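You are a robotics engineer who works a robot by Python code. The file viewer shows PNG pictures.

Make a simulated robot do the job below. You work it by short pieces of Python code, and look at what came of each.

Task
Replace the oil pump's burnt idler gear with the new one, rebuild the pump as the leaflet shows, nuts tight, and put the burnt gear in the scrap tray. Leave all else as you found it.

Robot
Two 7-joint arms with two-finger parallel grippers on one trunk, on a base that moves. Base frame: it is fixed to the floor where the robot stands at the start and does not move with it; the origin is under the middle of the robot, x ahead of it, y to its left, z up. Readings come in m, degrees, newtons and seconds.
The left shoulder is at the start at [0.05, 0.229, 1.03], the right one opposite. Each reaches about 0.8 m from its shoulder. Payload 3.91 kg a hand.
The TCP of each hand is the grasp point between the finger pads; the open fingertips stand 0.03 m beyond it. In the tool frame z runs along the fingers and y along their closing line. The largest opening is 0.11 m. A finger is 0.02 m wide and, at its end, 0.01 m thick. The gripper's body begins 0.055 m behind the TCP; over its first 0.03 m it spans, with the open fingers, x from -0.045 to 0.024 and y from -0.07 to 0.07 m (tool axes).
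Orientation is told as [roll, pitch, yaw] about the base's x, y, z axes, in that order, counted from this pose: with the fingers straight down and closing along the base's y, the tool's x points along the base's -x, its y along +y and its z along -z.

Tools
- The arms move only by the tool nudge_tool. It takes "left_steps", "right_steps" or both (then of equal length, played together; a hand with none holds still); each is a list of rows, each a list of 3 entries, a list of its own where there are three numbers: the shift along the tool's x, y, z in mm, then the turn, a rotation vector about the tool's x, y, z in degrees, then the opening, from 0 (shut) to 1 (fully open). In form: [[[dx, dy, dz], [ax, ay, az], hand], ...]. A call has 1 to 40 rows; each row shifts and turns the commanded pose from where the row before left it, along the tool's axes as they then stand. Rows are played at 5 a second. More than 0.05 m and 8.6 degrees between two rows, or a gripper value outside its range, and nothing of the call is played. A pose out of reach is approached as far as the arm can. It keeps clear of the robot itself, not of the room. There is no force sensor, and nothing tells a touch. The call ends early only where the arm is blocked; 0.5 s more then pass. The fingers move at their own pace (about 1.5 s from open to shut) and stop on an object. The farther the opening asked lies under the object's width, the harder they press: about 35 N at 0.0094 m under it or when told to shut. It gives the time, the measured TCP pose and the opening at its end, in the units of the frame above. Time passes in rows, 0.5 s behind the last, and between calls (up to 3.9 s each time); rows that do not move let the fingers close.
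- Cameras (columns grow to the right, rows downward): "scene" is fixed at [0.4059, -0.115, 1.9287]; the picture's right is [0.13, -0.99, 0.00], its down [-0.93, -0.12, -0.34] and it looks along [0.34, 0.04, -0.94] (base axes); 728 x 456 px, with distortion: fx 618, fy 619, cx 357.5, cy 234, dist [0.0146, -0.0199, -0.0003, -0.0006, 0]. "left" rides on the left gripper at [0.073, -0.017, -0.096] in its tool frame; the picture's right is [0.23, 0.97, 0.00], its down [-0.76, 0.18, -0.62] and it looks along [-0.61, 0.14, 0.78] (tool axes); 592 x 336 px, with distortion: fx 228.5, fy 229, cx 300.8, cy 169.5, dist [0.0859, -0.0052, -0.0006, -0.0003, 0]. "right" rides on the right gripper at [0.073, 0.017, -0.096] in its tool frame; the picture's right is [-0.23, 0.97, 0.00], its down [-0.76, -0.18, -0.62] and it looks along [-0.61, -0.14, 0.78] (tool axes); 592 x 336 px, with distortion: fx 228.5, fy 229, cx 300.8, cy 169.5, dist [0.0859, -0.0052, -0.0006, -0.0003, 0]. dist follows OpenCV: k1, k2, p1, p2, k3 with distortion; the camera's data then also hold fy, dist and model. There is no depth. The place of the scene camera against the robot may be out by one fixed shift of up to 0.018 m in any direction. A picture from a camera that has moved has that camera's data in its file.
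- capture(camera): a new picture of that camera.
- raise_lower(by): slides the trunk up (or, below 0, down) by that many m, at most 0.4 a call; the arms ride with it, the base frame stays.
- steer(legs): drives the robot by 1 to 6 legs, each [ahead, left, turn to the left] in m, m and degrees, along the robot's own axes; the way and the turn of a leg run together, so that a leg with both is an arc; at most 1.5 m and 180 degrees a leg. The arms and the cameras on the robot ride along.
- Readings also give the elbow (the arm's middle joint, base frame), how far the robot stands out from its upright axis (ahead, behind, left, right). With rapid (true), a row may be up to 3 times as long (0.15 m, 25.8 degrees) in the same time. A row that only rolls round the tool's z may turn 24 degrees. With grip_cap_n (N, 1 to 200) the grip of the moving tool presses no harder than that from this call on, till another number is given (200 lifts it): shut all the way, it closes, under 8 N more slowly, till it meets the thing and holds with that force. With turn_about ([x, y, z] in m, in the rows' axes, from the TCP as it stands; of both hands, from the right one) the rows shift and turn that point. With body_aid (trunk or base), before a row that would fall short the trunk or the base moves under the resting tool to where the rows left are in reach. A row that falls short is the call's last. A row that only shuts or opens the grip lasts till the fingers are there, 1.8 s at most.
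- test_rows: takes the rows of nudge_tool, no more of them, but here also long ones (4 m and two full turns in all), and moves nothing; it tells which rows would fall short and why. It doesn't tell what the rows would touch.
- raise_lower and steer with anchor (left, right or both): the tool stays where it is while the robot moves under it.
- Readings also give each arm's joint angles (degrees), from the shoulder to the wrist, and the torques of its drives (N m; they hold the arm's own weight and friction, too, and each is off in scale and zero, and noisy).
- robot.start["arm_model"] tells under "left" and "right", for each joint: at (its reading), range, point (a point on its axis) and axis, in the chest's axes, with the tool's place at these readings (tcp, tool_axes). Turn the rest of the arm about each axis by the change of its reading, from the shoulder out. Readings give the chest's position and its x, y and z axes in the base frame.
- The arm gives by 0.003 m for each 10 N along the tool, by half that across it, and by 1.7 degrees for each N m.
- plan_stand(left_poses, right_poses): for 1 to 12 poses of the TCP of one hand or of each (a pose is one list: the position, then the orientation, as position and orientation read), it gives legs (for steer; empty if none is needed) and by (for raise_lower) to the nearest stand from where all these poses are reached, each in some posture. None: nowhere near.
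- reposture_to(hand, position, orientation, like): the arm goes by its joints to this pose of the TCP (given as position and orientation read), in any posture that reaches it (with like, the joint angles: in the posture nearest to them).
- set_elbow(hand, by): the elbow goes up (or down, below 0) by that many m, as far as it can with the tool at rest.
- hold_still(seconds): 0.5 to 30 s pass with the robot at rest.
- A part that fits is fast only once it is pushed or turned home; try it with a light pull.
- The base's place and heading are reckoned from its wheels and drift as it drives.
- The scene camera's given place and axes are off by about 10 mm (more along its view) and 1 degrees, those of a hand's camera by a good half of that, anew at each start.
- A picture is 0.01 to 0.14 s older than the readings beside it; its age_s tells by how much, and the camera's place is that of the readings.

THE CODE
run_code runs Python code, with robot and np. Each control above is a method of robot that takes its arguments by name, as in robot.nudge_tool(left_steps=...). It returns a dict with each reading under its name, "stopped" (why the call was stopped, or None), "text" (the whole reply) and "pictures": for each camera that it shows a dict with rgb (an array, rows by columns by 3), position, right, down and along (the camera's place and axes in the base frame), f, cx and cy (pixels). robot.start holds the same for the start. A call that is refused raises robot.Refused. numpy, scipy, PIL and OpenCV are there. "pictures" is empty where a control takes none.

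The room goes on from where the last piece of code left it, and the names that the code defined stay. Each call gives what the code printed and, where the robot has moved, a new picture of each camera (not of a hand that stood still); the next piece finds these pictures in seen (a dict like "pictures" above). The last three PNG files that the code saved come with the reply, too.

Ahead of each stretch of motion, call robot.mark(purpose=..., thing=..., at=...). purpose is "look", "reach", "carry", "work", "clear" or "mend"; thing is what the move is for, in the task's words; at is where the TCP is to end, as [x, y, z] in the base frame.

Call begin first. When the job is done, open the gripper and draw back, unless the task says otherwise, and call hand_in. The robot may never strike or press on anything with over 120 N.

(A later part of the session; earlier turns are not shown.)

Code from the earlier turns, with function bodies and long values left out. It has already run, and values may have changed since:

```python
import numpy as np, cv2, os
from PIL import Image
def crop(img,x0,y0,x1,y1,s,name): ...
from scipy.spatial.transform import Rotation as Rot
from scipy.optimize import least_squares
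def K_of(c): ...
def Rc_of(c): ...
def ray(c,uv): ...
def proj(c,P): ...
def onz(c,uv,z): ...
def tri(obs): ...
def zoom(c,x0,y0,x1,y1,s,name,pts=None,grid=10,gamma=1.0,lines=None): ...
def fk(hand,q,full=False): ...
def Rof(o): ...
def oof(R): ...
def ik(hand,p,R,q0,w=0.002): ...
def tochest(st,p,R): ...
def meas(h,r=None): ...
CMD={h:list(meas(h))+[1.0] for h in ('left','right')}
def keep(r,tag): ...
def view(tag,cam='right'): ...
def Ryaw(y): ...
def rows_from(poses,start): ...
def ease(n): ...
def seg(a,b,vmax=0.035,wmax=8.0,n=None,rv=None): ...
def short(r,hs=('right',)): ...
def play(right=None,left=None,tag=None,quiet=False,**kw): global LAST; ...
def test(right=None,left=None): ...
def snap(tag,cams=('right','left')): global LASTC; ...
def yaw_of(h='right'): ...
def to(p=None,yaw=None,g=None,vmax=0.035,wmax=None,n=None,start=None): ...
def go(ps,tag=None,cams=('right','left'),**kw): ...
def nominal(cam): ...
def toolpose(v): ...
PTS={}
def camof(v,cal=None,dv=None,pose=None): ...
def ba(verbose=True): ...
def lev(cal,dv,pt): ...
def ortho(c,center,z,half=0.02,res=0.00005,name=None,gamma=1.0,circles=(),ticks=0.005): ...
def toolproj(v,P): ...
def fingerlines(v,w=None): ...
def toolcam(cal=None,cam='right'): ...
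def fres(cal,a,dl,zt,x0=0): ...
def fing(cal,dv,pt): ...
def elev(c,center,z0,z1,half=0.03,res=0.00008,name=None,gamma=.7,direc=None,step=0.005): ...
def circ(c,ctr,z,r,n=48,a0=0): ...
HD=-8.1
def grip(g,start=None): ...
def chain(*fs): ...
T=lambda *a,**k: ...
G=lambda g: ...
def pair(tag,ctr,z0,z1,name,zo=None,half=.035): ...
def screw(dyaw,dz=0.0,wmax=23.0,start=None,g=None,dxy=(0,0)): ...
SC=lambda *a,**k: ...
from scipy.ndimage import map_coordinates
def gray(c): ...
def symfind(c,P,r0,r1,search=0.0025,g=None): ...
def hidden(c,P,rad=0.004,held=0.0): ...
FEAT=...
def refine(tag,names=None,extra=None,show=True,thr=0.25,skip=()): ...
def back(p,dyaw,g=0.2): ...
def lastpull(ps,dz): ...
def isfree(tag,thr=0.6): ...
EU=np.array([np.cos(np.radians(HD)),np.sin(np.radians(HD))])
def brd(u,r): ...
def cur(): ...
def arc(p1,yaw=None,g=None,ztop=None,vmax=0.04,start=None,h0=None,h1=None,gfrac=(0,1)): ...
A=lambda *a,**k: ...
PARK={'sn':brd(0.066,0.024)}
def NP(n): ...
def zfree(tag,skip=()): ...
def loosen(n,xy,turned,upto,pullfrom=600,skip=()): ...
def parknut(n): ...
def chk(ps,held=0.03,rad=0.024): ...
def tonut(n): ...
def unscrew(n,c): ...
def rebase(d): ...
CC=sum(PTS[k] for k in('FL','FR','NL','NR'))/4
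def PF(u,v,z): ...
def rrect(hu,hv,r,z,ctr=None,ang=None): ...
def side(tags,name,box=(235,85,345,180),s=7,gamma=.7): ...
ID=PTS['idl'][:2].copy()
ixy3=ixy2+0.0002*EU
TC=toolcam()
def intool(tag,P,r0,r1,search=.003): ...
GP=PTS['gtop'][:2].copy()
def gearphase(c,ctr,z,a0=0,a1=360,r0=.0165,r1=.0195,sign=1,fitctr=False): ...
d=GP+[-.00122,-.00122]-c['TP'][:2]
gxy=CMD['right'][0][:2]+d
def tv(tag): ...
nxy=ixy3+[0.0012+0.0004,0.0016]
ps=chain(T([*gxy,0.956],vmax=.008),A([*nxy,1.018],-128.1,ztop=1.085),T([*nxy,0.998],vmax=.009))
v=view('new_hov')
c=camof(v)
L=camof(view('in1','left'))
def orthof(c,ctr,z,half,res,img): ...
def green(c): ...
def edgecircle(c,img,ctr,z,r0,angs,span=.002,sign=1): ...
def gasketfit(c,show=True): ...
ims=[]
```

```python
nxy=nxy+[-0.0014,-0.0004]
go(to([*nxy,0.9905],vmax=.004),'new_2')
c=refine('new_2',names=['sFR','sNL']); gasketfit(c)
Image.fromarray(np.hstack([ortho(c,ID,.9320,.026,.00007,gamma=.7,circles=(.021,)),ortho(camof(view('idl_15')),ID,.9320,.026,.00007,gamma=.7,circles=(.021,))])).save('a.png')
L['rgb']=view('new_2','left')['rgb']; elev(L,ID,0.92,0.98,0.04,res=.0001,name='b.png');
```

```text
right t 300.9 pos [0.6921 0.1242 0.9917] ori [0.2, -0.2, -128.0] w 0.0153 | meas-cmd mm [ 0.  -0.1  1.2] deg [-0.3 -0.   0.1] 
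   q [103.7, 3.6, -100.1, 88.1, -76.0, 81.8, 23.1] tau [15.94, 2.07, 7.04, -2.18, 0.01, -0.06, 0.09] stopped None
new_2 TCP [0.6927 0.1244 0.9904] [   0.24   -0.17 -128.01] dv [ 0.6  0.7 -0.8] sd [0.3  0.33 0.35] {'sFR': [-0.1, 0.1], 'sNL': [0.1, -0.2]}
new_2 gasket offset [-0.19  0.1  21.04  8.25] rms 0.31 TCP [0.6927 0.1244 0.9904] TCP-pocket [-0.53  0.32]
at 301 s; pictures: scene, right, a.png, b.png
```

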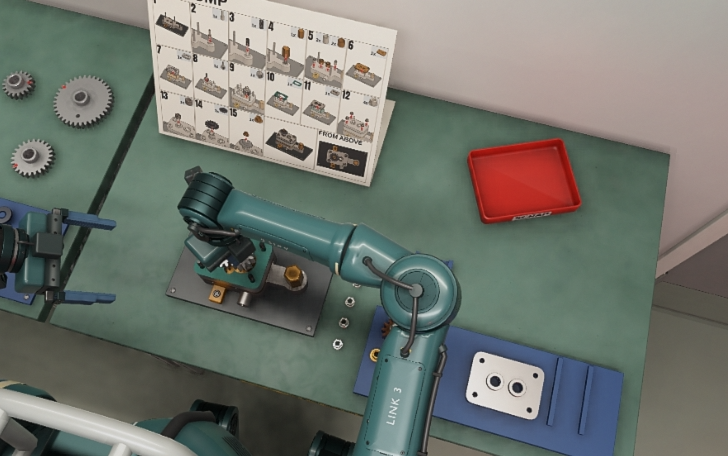

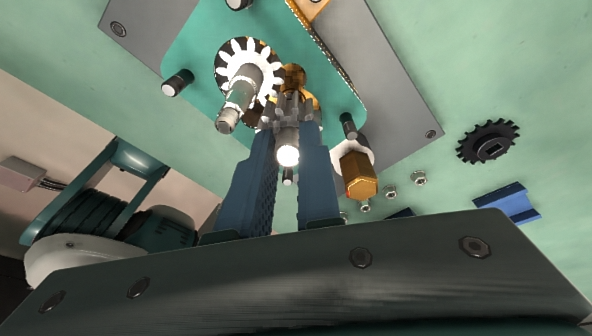

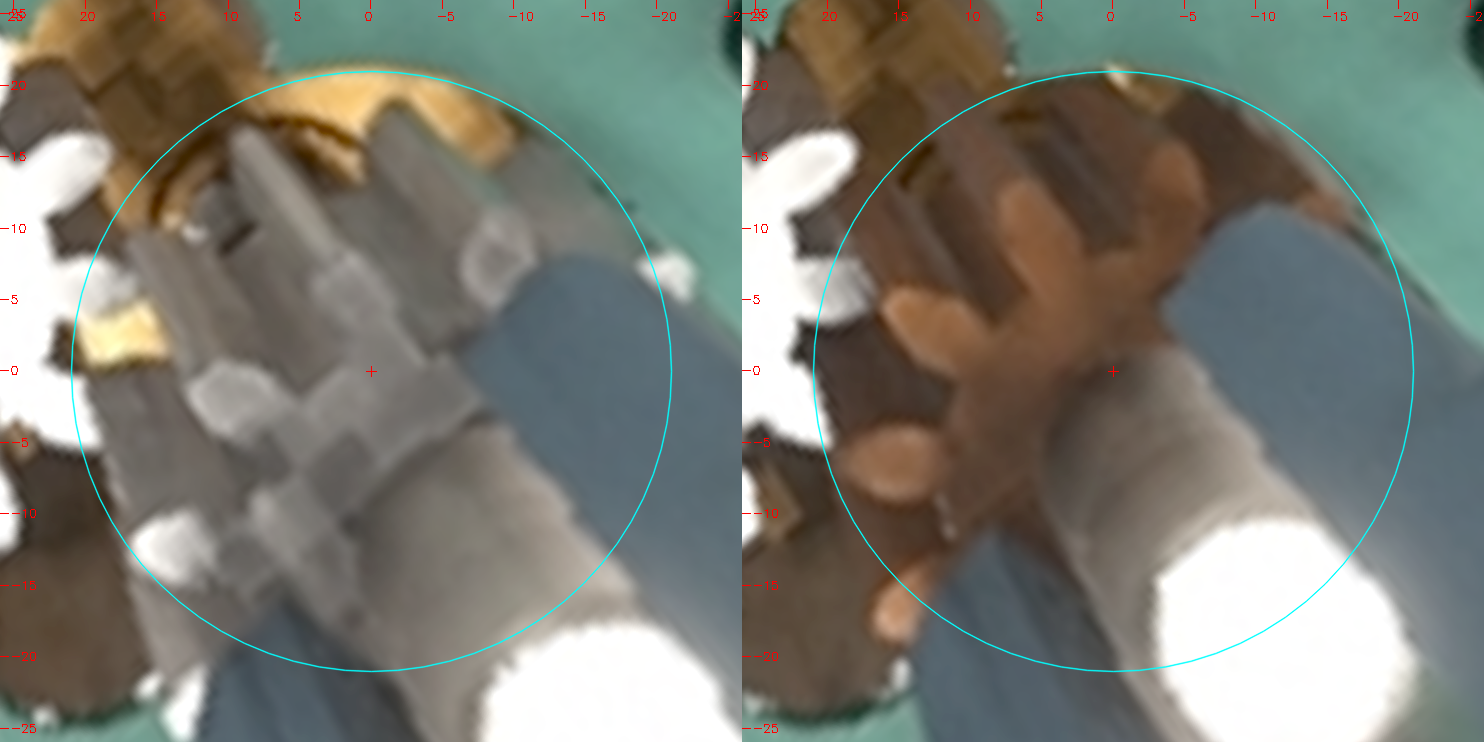

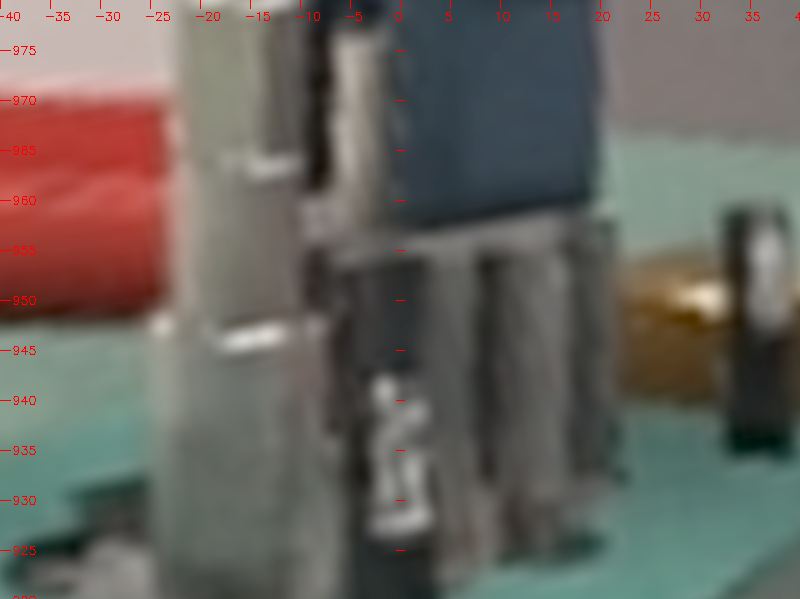

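```python
nxy=nxy+[0.0008,0.00045]
go(chain(T([*nxy,0.9900],n=1),T([*nxy,0.9845],n=3)),'new_3')
c=refine('new_3',names=['sFR','sNL']); gasketfit(c)
Image.fromarray(np.hstack([ortho(c,ID,.9310,.026,.00007,gamma=.7,circles=(.021,)),cv2.resize(view('new_3')['rgb'][70:176,235:341],(742,742),interpolation=cv2.INTER_CUBIC)])).save('a.png')
L['rgb']=view('new_3','left')['rgb']; elev(L,ID,0.92,0.98,0.04,res=.0001,name='b.png');
```

```text
right t 302.2 pos [0.6924 0.1257 0.9857] ori [0.2, -0.1, -128.0] w 0.0153 | meas-cmd mm [-0.5  1.   1.2] deg [-0.2 -0.1  0.1] 
   q [103.2, 3.5, -100.5, 88.1, -76.5, 81.3, 23.2] tau [15.85, 2.24, 6.91, -2.34, -0.06, -0.1, 0.09] stopped None
new_3 TCP [0.6929 0.1255 0.9853] [   0.29   -0.09 -128.  ] dv [ 0.5  0.  -0.2] sd [0.28 0.31 0.32] {'sFR': [0.0, -0.0], 'sNL': [0.0, -0.0]}
new_3 gasket offset [ 0.08  0.04 21.03  8.34] rms 0.26 TCP [0.6929 0.1255 0.9853] TCP-pocket [-0.58  1.48]
at 302 s; pictures: scene, right, a.png, b.png
```

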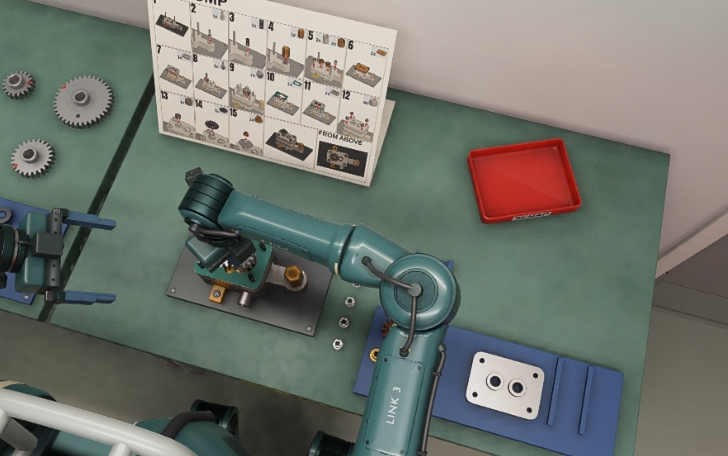

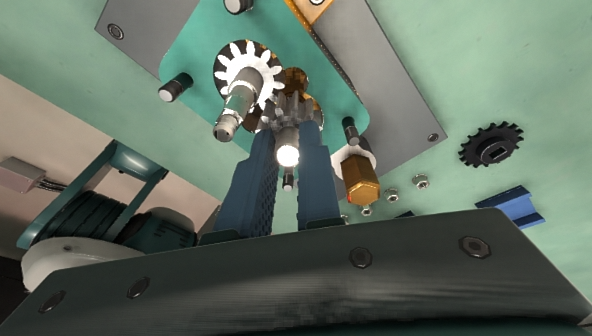

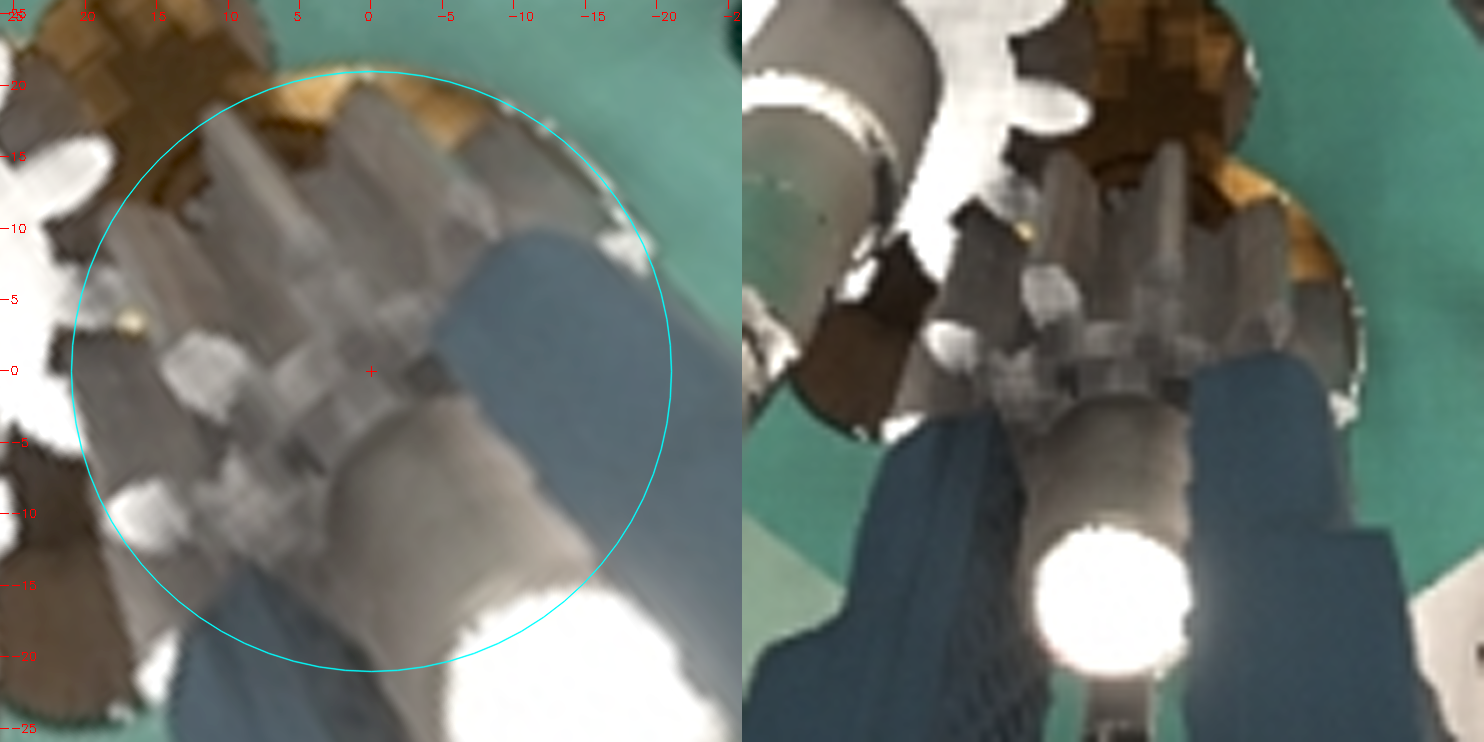

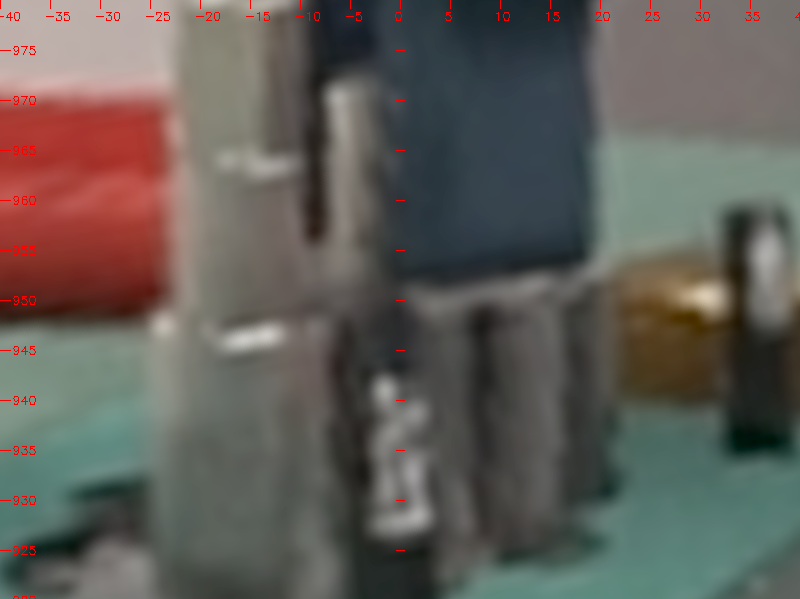

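```python
nxy=nxy+[0.0004,-0.0005]
go(to([*nxy,0.9735],vmax=.004),'new_4')
c=refine('new_4',names=['sFR','sNL'])
if c['TP'][2]<0.9752:
    go(to([*nxy,0.9618],vmax=.004),'new_5')
    c=refine('new_5',names=['sFR','sNL'])
    side(['idl_grip','new_5'],'a.png')
```

```text
right t 303.2 pos [0.6945 0.1238 0.9748] ori [0.1, -0.1, -128.0] w 0.0153 | meas-cmd mm [ 1.2 -0.4  1.3] deg [-0.1 -0.   0.1] 
   q [102.2, 3.5, -101.2, 88.1, -77.4, 80.3, 23.1] tau [15.87, 2.66, 6.59, -2.55, -0.2, 0.1, 0.07] stopped None
new_4 TCP [0.694  0.1243 0.9743] [   0.1    -0.09 -128.01] dv [ 0.2  0.7 -0.3] sd [0.27 0.31 0.3 ] {'sFR': [-0.0, -0.0], 'sNL': [0.0, -0.0]}
right t 304.4 pos [0.6945 0.1256 0.963 ] ori [0.2, -0.1, -128.0] w 0.0153 | meas-cmd mm [1.2 1.4 1.2] deg [-0.2 -0.1  0.1] 
   q [101.1, 3.3, -102.1, 88.1, -78.4, 79.3, 23.4] tau [15.5, 0.94, 6.45, -2.63, -0.11, -0.04, 0.07] stopped None
new_5 TCP [0.6941 0.1248 0.963 ] [   0.21   -0.13 -128.02] dv [-0.5  0.2  0.2] sd [0.26 0.29 0.27] {'sFR': [-0.0, 0.0], 'sNL': [-0.0, -0.0]}
at 304 s; pictures: scene, right, a.png
```

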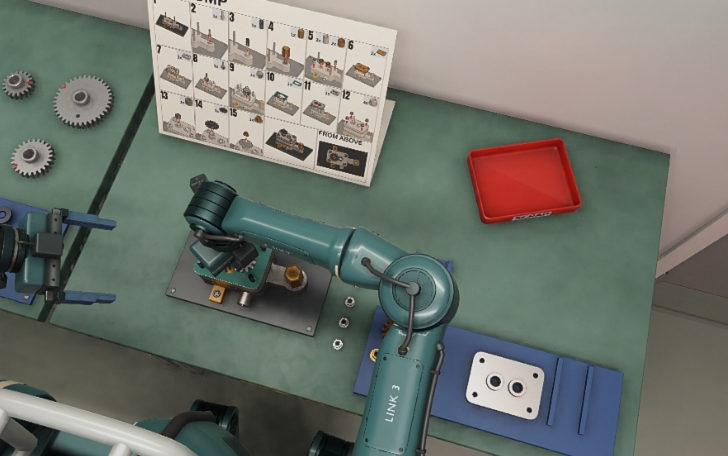

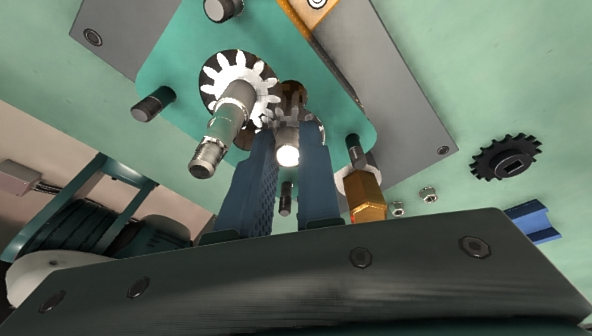

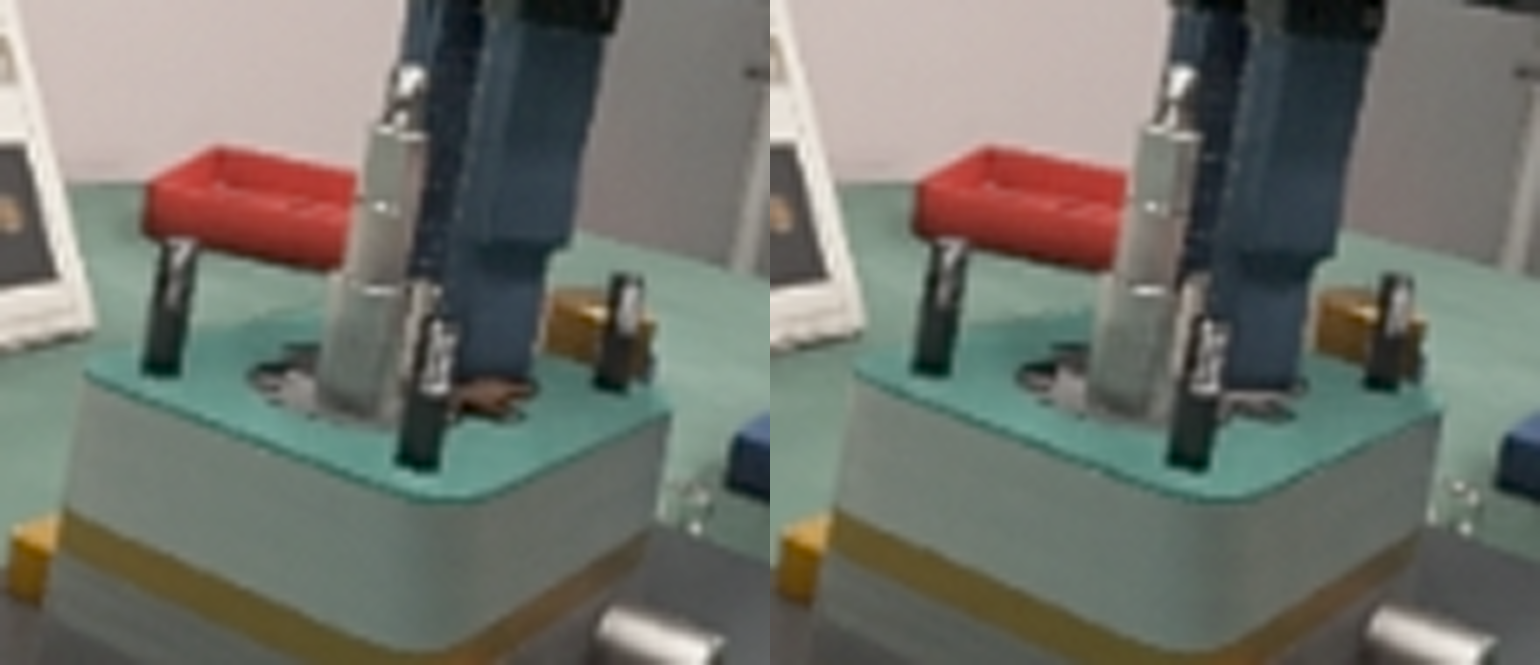

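```python
go(to([*nxy,0.9605],n=1),'new_6',cams=('right',))
refine('new_6',names=['sFR','sNL'])
robot.mark(purpose="clear",thing="new idler gear",at=[*nxy,1.0])
p=CMD['right'][0]
go(chain(T(p+[0,0,.0012],g=0.17,n=1),G(0.24),T([*nxy,1.0],g=0.3,vmax=.016)),'new_done')
c=refine('new_done',names=['sFR','sNL']); gasketfit(c)
ortho(c,CC,0.9297,0.045,0.00008,'a.png',gamma=.8)
print(gearphase(c,PTS['spr'],.9297)); print(gearphase(c,PTS['idl'],.9297))
side(['cov_up','new_done'],'b.png')
```

```text
right t 304.8 pos [0.6945 0.1256 0.963 ] ori [0.2, -0.1, -128.0] w 0.0153 | meas-cmd mm [1.2 1.4 2.5] deg [-0.2 -0.1  0.1] 
   q [101.1, 3.2, -102.1, 88.0, -78.4, 79.3, 23.4] tau [13.67, 1.06, 5.51, -2.23, -0.08, -0.16, 0.06] stopped None
new_6 TCP [0.694  0.1248 0.9628] [   0.21   -0.12 -128.02] dv [-0.6  0.3  0. ] sd [0.26 0.29 0.27] {'sFR': [-0.0, 0.0], 'sNL': [-0.0, -0.0]}
right t 306.6 pos [0.6944 0.1237 1.0028] ori [0.2, 0.0, -128.0] w 0.0332 | meas-cmd mm [ 1.1 -0.5  2.8] deg [-0.1 -0.2  0.1] 
   q [104.4, 3.8, -99.0, 87.7, -75.4, 82.9, 22.6] tau [15.43, 1.34, 6.23, -2.71, 0.14, 0.04, 0.07] stopped None
new_done TCP [0.6938 0.1245 1.001 ] [   0.18   -0.02 -128.02] dv [ 0.2  0.8 -1. ] sd [0.31 0.34 0.38] {'sFR': [-0.1, 0.0], 'sNL': [0.1, -0.1]}
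new_done gasket offset [-0.38  0.76 21.06  8.22] rms 0.33 TCP [0.6938 0.1245 1.001 ] TCP-pocket [ 0.81 -0.24]
[(15, np.float64(2.1), 112), (45, np.float64(2.0), 123), (75, np.float64(1.7), 119), (105, np.float64(1.0), 115), (135, np.float64(0.5), 115), (165, np.float64(5.8), 47), (195, np.float64(-1.0), 20), (225, np.float64(-0.0), 111), (255, np.float64(-8.2), 28), (285, np.float64(1.6), 68), (315, np.float64(1.5), 108), (345, np.float64(1.5), 102)]
[(15, np.float64(0.9), 78), (45, np.float64(-3.1), 103), (75, np.float64(-7.1), 28), (105, np.float64(-3.2), 73), (135, np.float64(-3.6), 108), (165, np.float64(-4.0), 96), (195, np.float64(-3.8), 61), (225, np.float64(-2.0), 46), (255, np.float64(-2.2), 89), (285, np.float64(-1.4), 96), (315, np.float64(-1.2), 106), (345, np.float64(-0.3), 104)]
at 307 s; pictures: scene, right, a.png, b.png
```

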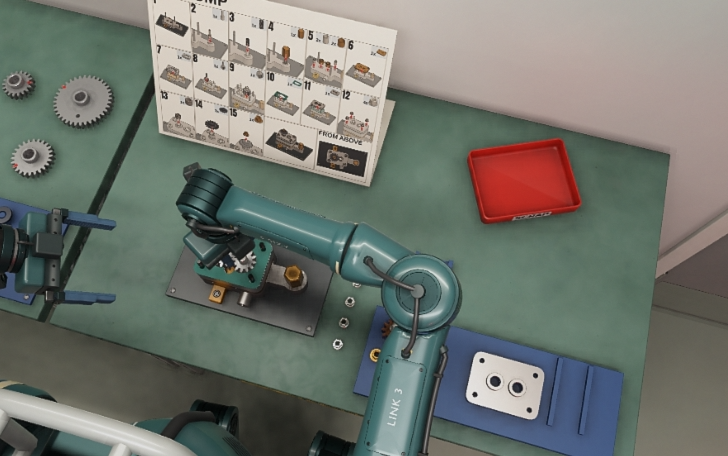

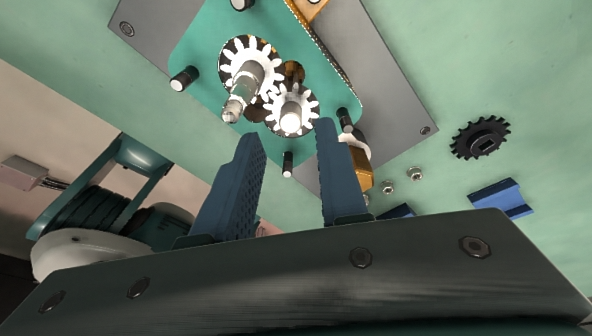

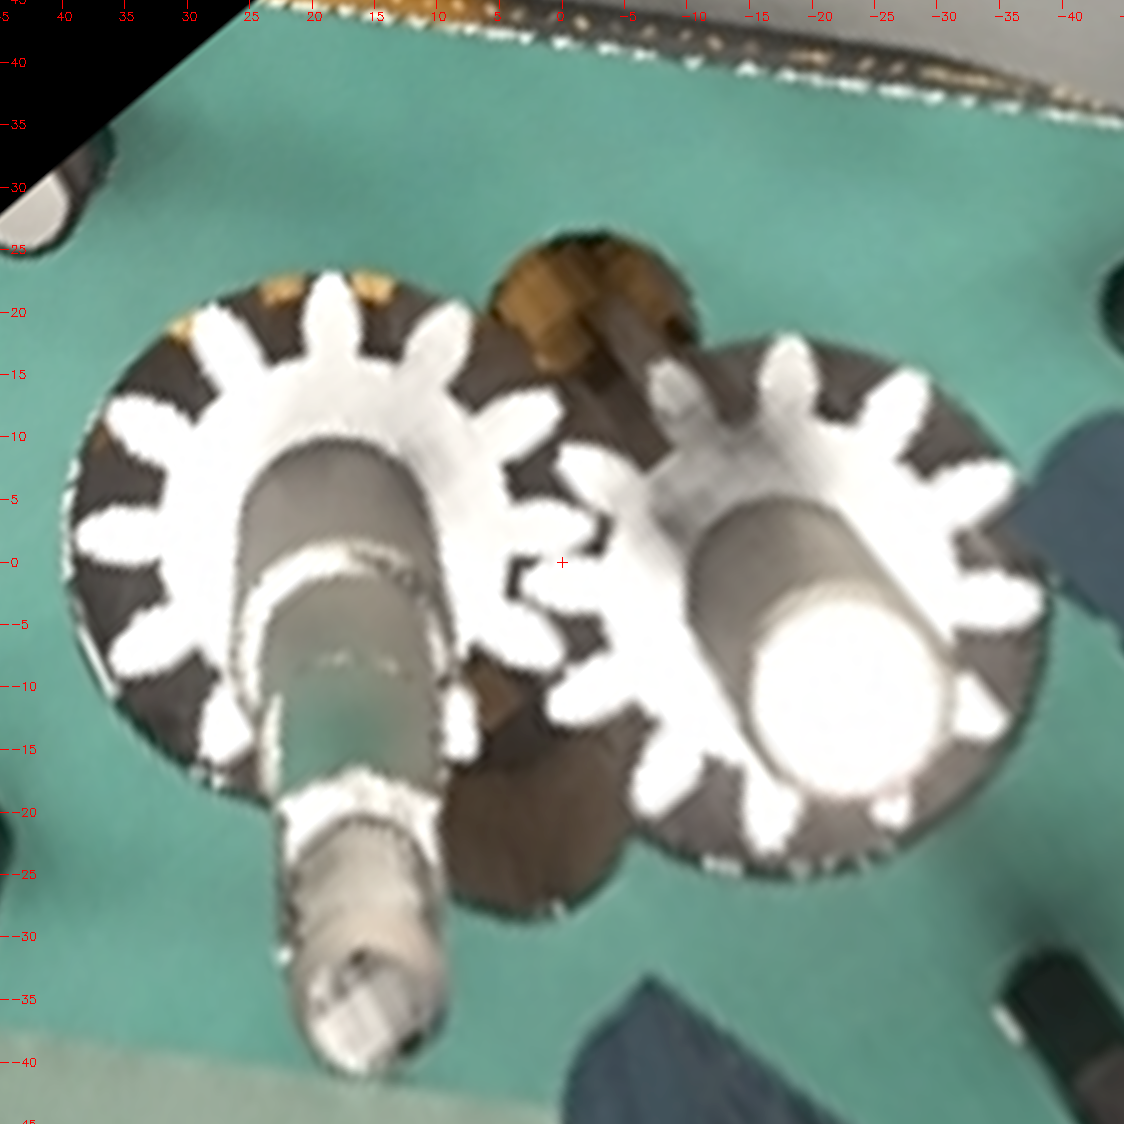

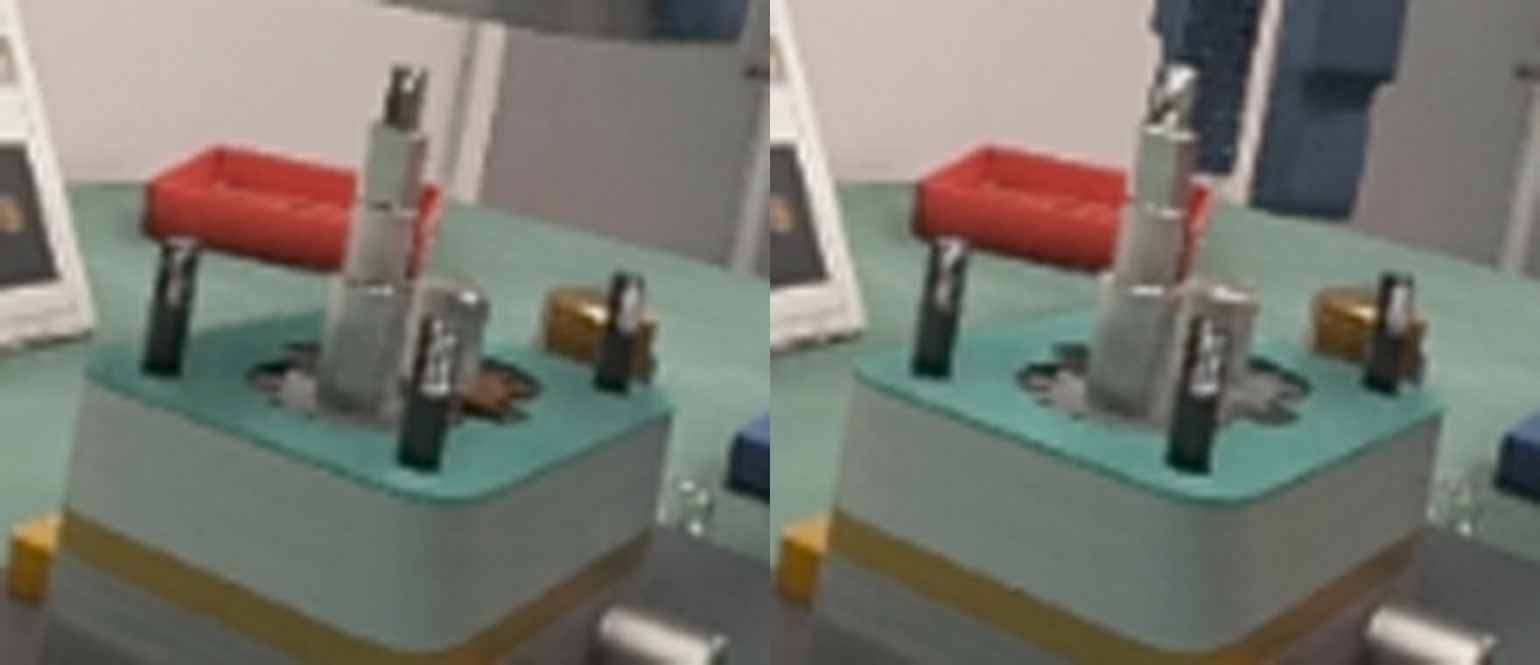

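```python
robot.mark(purpose="reach",thing="pump cover",at=[*PARK['cov'],0.911])
ps=chain(A([*PARK['cov'],0.935],HD-90,g=0.92,ztop=1.055,gfrac=(0.25,0.8)),T([*PARK['cov'],0.9102],vmax=.012))
print(np.array([np.r_[x[0],x[2]] for x in ps]))
go(ps,'cov2_at',cams=('right',))
HOLES={'NL':(-.028,.044),'FL':(.028,.044),'NR':(-.028,-.044),'FR':(.028,-.044)}
def coverfit(tag,x0=None,show=True):
    """cover pose in the tool frame: top face centre, rotation vector"""
    c=tv(tag); g=gray(c)
    # cover axes in the tool: v (left) = +x tool, u (away) = +y tool, up = -z tool
    def pts(x,uvh):
        R=Rot.from_rotvec(x[3:]).as_matrix(); uvh=np.atleast_2d(uvh)
        return x[:3]+np.c_[uvh[:,1],uvh[:,0],-uvh[:,2]]@R.T
    x=np.array([-.001,0,.0188,0,0,0]) if x0 is None else x0.copy()
    C=[((u,v,0),.0042) for u,v in HOLES.values()]+[((0,.018,.0062),.0083),((0,-.018,.0062),.0083)]
    for it,span in enumerate((.003,.0015,.001)):
        E=[]
        for ci,(ct,r0) in enumerate(C):
            rr=np.linspace(r0-span,r0+span,31)
            for t in np.radians(np.arange(0,360,12)):
                uv=proj(c,pts(x,np.c_[ct[0]+rr*np.cos(t),ct[1]+rr*np.sin(t),np.full(31,ct[2])]))
                a=map_coordinates(g,[uv[:,1],uv[:,0]],order=3); gr=np.gradient(a); i=np.argmax(gr)
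                if a[-1]-a[0]<25: continue
                w=np.clip(gr-.4*gr[i],0,None); E.append((ci,(uv*w[:,None]).sum(0)/w.sum()))
        D=ray(c,[e[1] for e in E]); idx=np.array([e[0] for e in E])
        def f(y):
            R=Rot.from_rotvec(y[3:6]).as_matrix(); n=R[:,2]; ctr=pts(y[:6],[cc[0] for cc in C])[idx]
            t=((ctr-c['position'])@n)/(D@n); P=c['position']+D*t[:,None]
            return (np.linalg.norm(P-ctr,axis=1)-np.where(idx<4,y[6],y[7]))*1000
        r=least_squares(f,np.r_[x,.0042,.0083],x_scale=1e-3,loss='soft_l1',f_scale=.1); x=r.x[:6]
    if show: print(tag,'cover in tool mm',(x[:3]*1000).round(2),'deg',np.degrees(x[3:]).round(2),'radii',(r.x[6:]*1000).round(2),'rms',r.fun.std().round(2),len(E))
    return x
for t in ('cov_up','cov_dn0','cov_down','cov2_at'): coverfit(t)
```

```text
[[ 0.6927  0.1222  1.0127  0.3   ]
 [ 0.6869  0.1035  1.0311  0.3   ]
 [ 0.6757  0.0674  1.0415  0.3   ]
 [ 0.6641  0.0301  1.0463  0.3   ]
 [ 0.6525 -0.0074  1.0488  0.3413]
 [ 0.6409 -0.045   1.0499  0.4215]
 [ 0.6292 -0.0826  1.0499  0.5016]
 [ 0.6176 -0.1202  1.0489  0.5818]
 [ 0.606  -0.1577  1.0467  0.662 ]
 [ 0.5944 -0.1951  1.0429  0.7422]
 [ 0.5829 -0.2322  1.0367  0.8223]
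 [ 0.5717 -0.2684  1.0263  0.9025]
 [ 0.5615 -0.3011  1.0074  0.92  ]
 [ 0.5552 -0.3217  0.975   0.92  ]
 [ 0.5538 -0.3262  0.948   0.92  ]
 [ 0.5537 -0.3265  0.935   0.92  ]
 [ 0.5537 -0.3265  0.9309  0.92  ]
 [ 0.5537 -0.3265  0.9226  0.92  ]
 [ 0.5537 -0.3265  0.9143  0.92  ]
 [ 0.5537 -0.3265  0.9102  0.92  ]]
right t 311.0 pos [ 0.5552 -0.3258  0.9113] ori [-0.2, -0.3, -98.2] w 0.1008 | meas-cmd mm [1.5 0.7 1.1] deg [-0.3  0.2 -0.1] 
   q [93.3, 90.1, -103.3, 121.2, -95.3, 81.7, -57.4] tau [6.34, -1.04, 5.82, 0.82, 0.09, 0.0, 0.11] stopped None
cov_up cover in tool mm [-2.19 -0.41 19.78] deg [-0.3   0.62 -0.02] radii [4.26 8.56] rms 0.26 161
cov_dn0 cover in tool mm [-2.19 -0.41 19.82] deg [-0.32  0.52 -0.01] radii [4.27 8.48] rms 0.27 175
cov_down cover in tool mm [-2.14 -0.41 18.69] deg [-0.36  0.63  0.04] radii [4.25 8.45] rms 0.27 175
cov2_at cover in tool mm [-1.59 -0.28 19.83] deg [-0.29  0.54 -0.  ] radii [4.28 8.49] rms 0.28 176
at 311 s; pictures: scene, right
```

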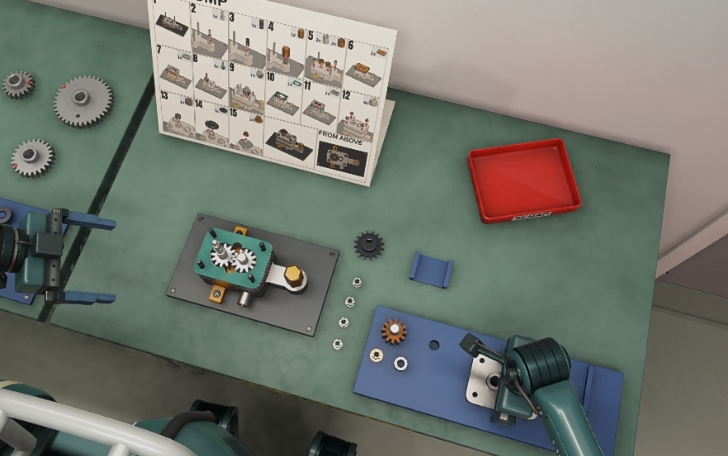

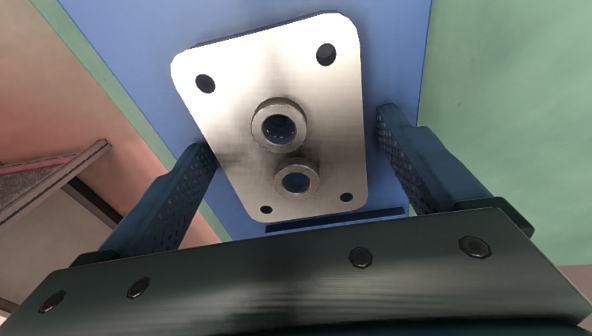

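```python
go(grip(0),'cov2_grip',cams=('right',))
xc=coverfit('cov2_grip')
# the far lug's screw as one more mark
ob=[(camof(view('spk_over')),(350,61)),(camof(view('cov_over')),(355.3,47.6)),(camof(view('in3')),(236,59)),(camof(view('FL_over')),(267,48))]
P,e=tri(ob); print(P,e)
for it in range(2):
    ob=[(cc,proj(cc,symfind(cc,P,.002,.0065,search=.002)[0])[0]) for cc,_ in ob]; P,e=tri(ob)
print(P,e); PTS['lugF']=P; FEAT['lugF']=(.002,.0065)
CC=sum(PTS[k] for k in('FL','FR','NL','NR'))/4
Rt=Ryaw(HD-90); tgt=CC[:2]-(Rt@np.r_[xc[:2],0])[:2]; print('target TCP',tgt)
robot.mark(purpose="carry",thing="pump cover",at=[*tgt,0.965])
cxy=tgt-[0.0008,0.0005]
ps=chain(T([*PARK['cov'],0.925],vmax=.008),A([*cxy,1.040],HD-90,ztop=1.075,vmax=.035))
print(np.array([x[0] for x in ps])[-7:])
go(ps,'cov2_up')
xc=coverfit('cov2_up')
c=refine('cov2_up',names=['sFR','lugF'])
zoom(view('cov2_up'),160,0,400,235,4.5,'a.png')
side(['cov_up','cov2_up'],'b.png',box=(235,95,345,195))
```

```text
right t 312.0 pos [ 0.5552 -0.3259  0.9112] ori [-0.2, -0.3, -98.2] w 0.0837 | meas-cmd mm [1.5 0.6 1. ] deg [-0.3  0.2 -0.1] 
   q [93.3, 90.1, -103.3, 121.2, -95.3, 81.6, -57.5] tau [6.44, -0.4, 5.8, 0.6, 0.03, -0.04, 0.11] stopped None
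cov2_grip cover in tool mm [-1.54 -0.4  19.73] deg [-0.26  0.58  0.02] radii [4.25 8.53] rms 0.28 178
[0.7549 0.1525 0.8852] [array([-0.3,  0.2]), array([-0.2, -0. ]), array([-0.,  0.]), array([-0.5, -0.2])]
[0.7547 0.1526 0.8865] [array([-0.2,  0.1]), array([ 0.1, -0.2]), array([-0.1,  0.1]), array([ 0.1, -0.2])]
target TCP [0.6965 0.1432]
[[ 0.6491 -0.0111  1.0707]
 [ 0.659   0.0215  1.0701]
 [ 0.6689  0.054   1.0687]
 [ 0.6787  0.0866  1.066 ]
 [ 0.6885  0.1187  1.0605]
 [ 0.6946  0.139   1.0503]
 [ 0.6957  0.1427  1.04  ]]
right t 316.7 pos [0.6975 0.1426 1.0436] ori [-0.2, -0.3, -98.2] w 0.0837 | meas-cmd mm [ 1.8 -0.1  3.6] deg [-0.3  0.2 -0.1] 
   q [103.7, 0.5, -91.5, 82.0, -76.1, 90.8, -7.6] tau [16.01, 2.19, 7.27, -2.37, 0.01, -0.09, 0.09] stopped None
cov2_up cover in tool mm [-1.54 -0.37 19.74] deg [-0.24  0.56 -0.  ] radii [4.24 8.7 ] rms 0.28 160
cov2_up TCP [0.6961 0.143  1.0424] [ -0.2   -0.21 -98.16] dv [-1.3  0.5 -0.5] sd [0.61 0.83 0.91] {'sFR': [-0.2, -0.1]}
at 317 s; pictures: scene, right, a.png, b.png
```

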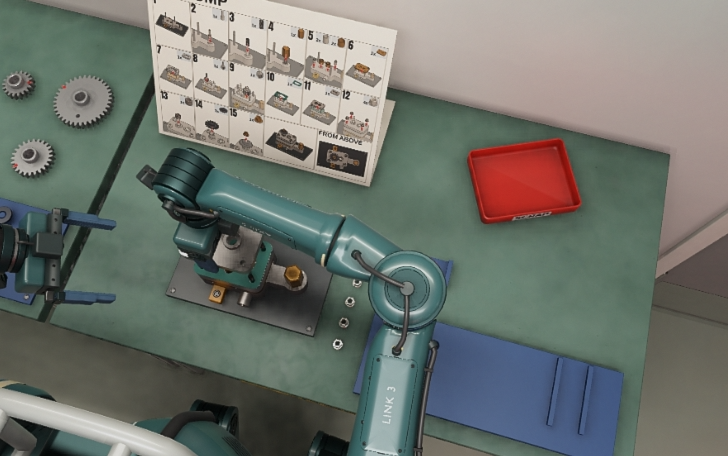

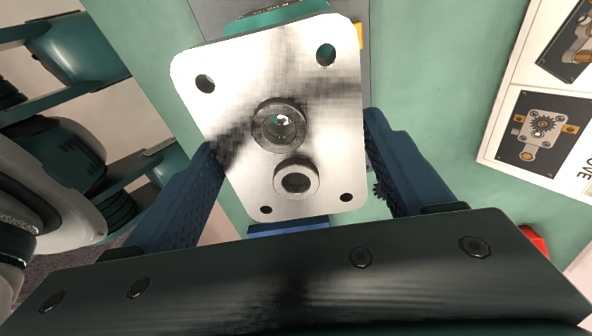

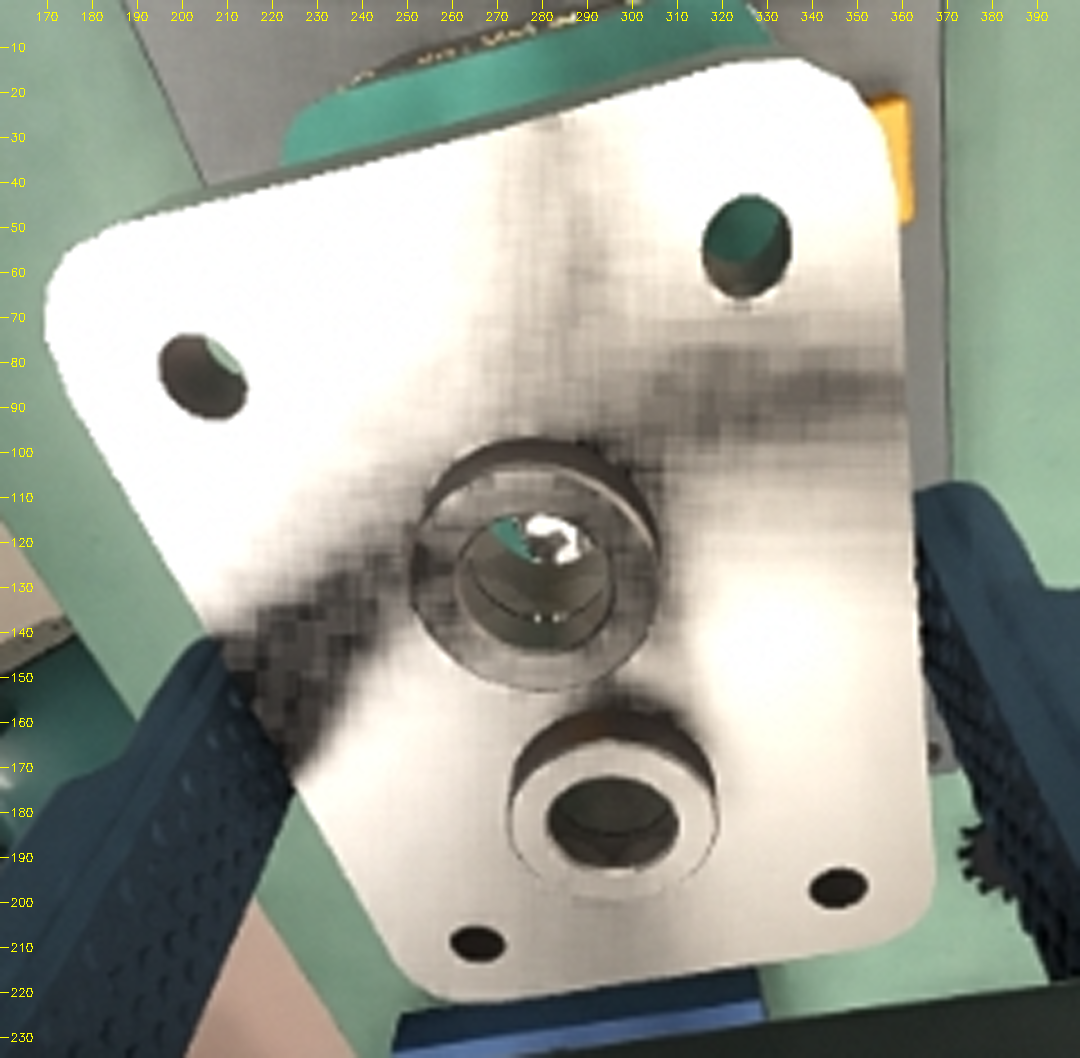

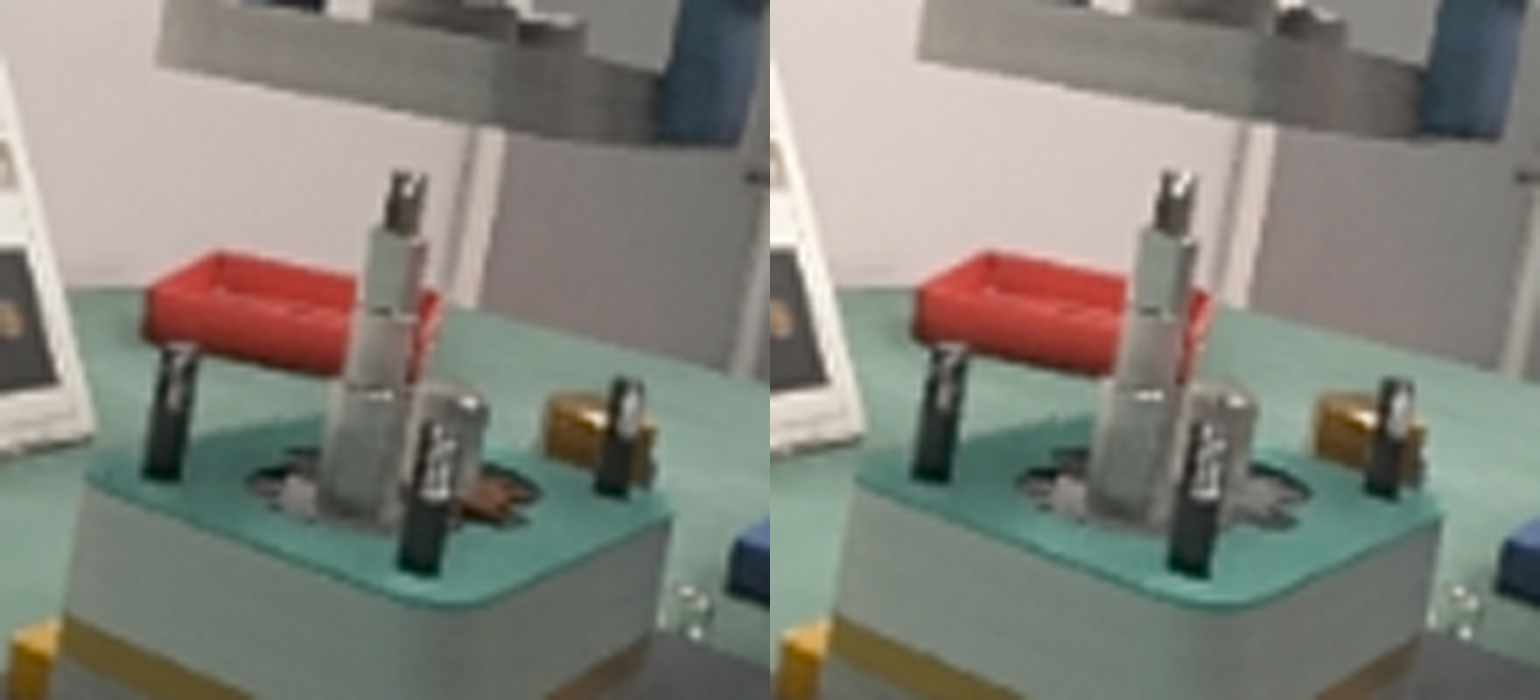

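```python
cxy=cxy+[-0.0004,0]
go(to([*cxy,0.9905],vmax=.012),'cov2_hov')
c=refine('cov2_hov',names=['sFR','lugF','sNR']); xc=coverfit('cov2_hov')
c8=refine('cov_8',names=['sFR','lugF']); x8=coverfit('cov_up',show=False)
print('cover centre now',c['TP']+c['TR']@xc[:3],' at lift-off',c8['TP']+c8['TR']@x8[:3],'CC',CC)
zoom(view('cov2_hov'),160,0,420,235,4.5,'a.png',pts=proj(c,[PTS[k] for k in ('FL','NL','spr','lugF','sFR')]),gamma=.7)
side(['cov_8','cov2_hov'],'b.png',box=(235,95,345,195))
```

```text
right t 318.4 pos [0.6967 0.1434 0.9915] ori [-0.2, -0.3, -98.2] w 0.0837 | meas-cmd mm [1.4 0.7 1. ] deg [-0.3  0.2 -0.1] 
   q [99.2, 0.6, -95.2, 83.9, -80.1, 86.2, -6.5] tau [16.57, 1.38, 7.65, -1.46, 0.01, -0.05, 0.1] stopped None
cov2_hov TCP [0.6959 0.1414 0.9902] [ -0.23  -0.21 -98.07] dv [-1.  -1.  -0.5] sd [0.49 0.37 0.62] {'sFR': [-0.0, -0.3], 'lugF': [-2.9, 0.1], 'sNR': [2.0, 0.2]}
cov2_hov cover in tool mm [-1.57 -0.36 19.82] deg [-0.21  0.5   0.03] radii [4.26 8.5 ] rms 0.3 165
cov_8 TCP [0.696  0.1411 0.9693] [ -0.22  -0.03 -97.99] dv [-0.7 -1.9 -1.4] sd [0.31 0.46 1.1 ] {'sFR': [0.4, -0.4], 'lugF': [-0.2, 0.2]}
cover centre now [0.6952 0.1398 0.9704]  at lift-off [0.6952 0.139  0.9495] CC [0.6959 0.1417 0.9559]
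at 318 s; pictures: scene, right, a.png, b.png
```

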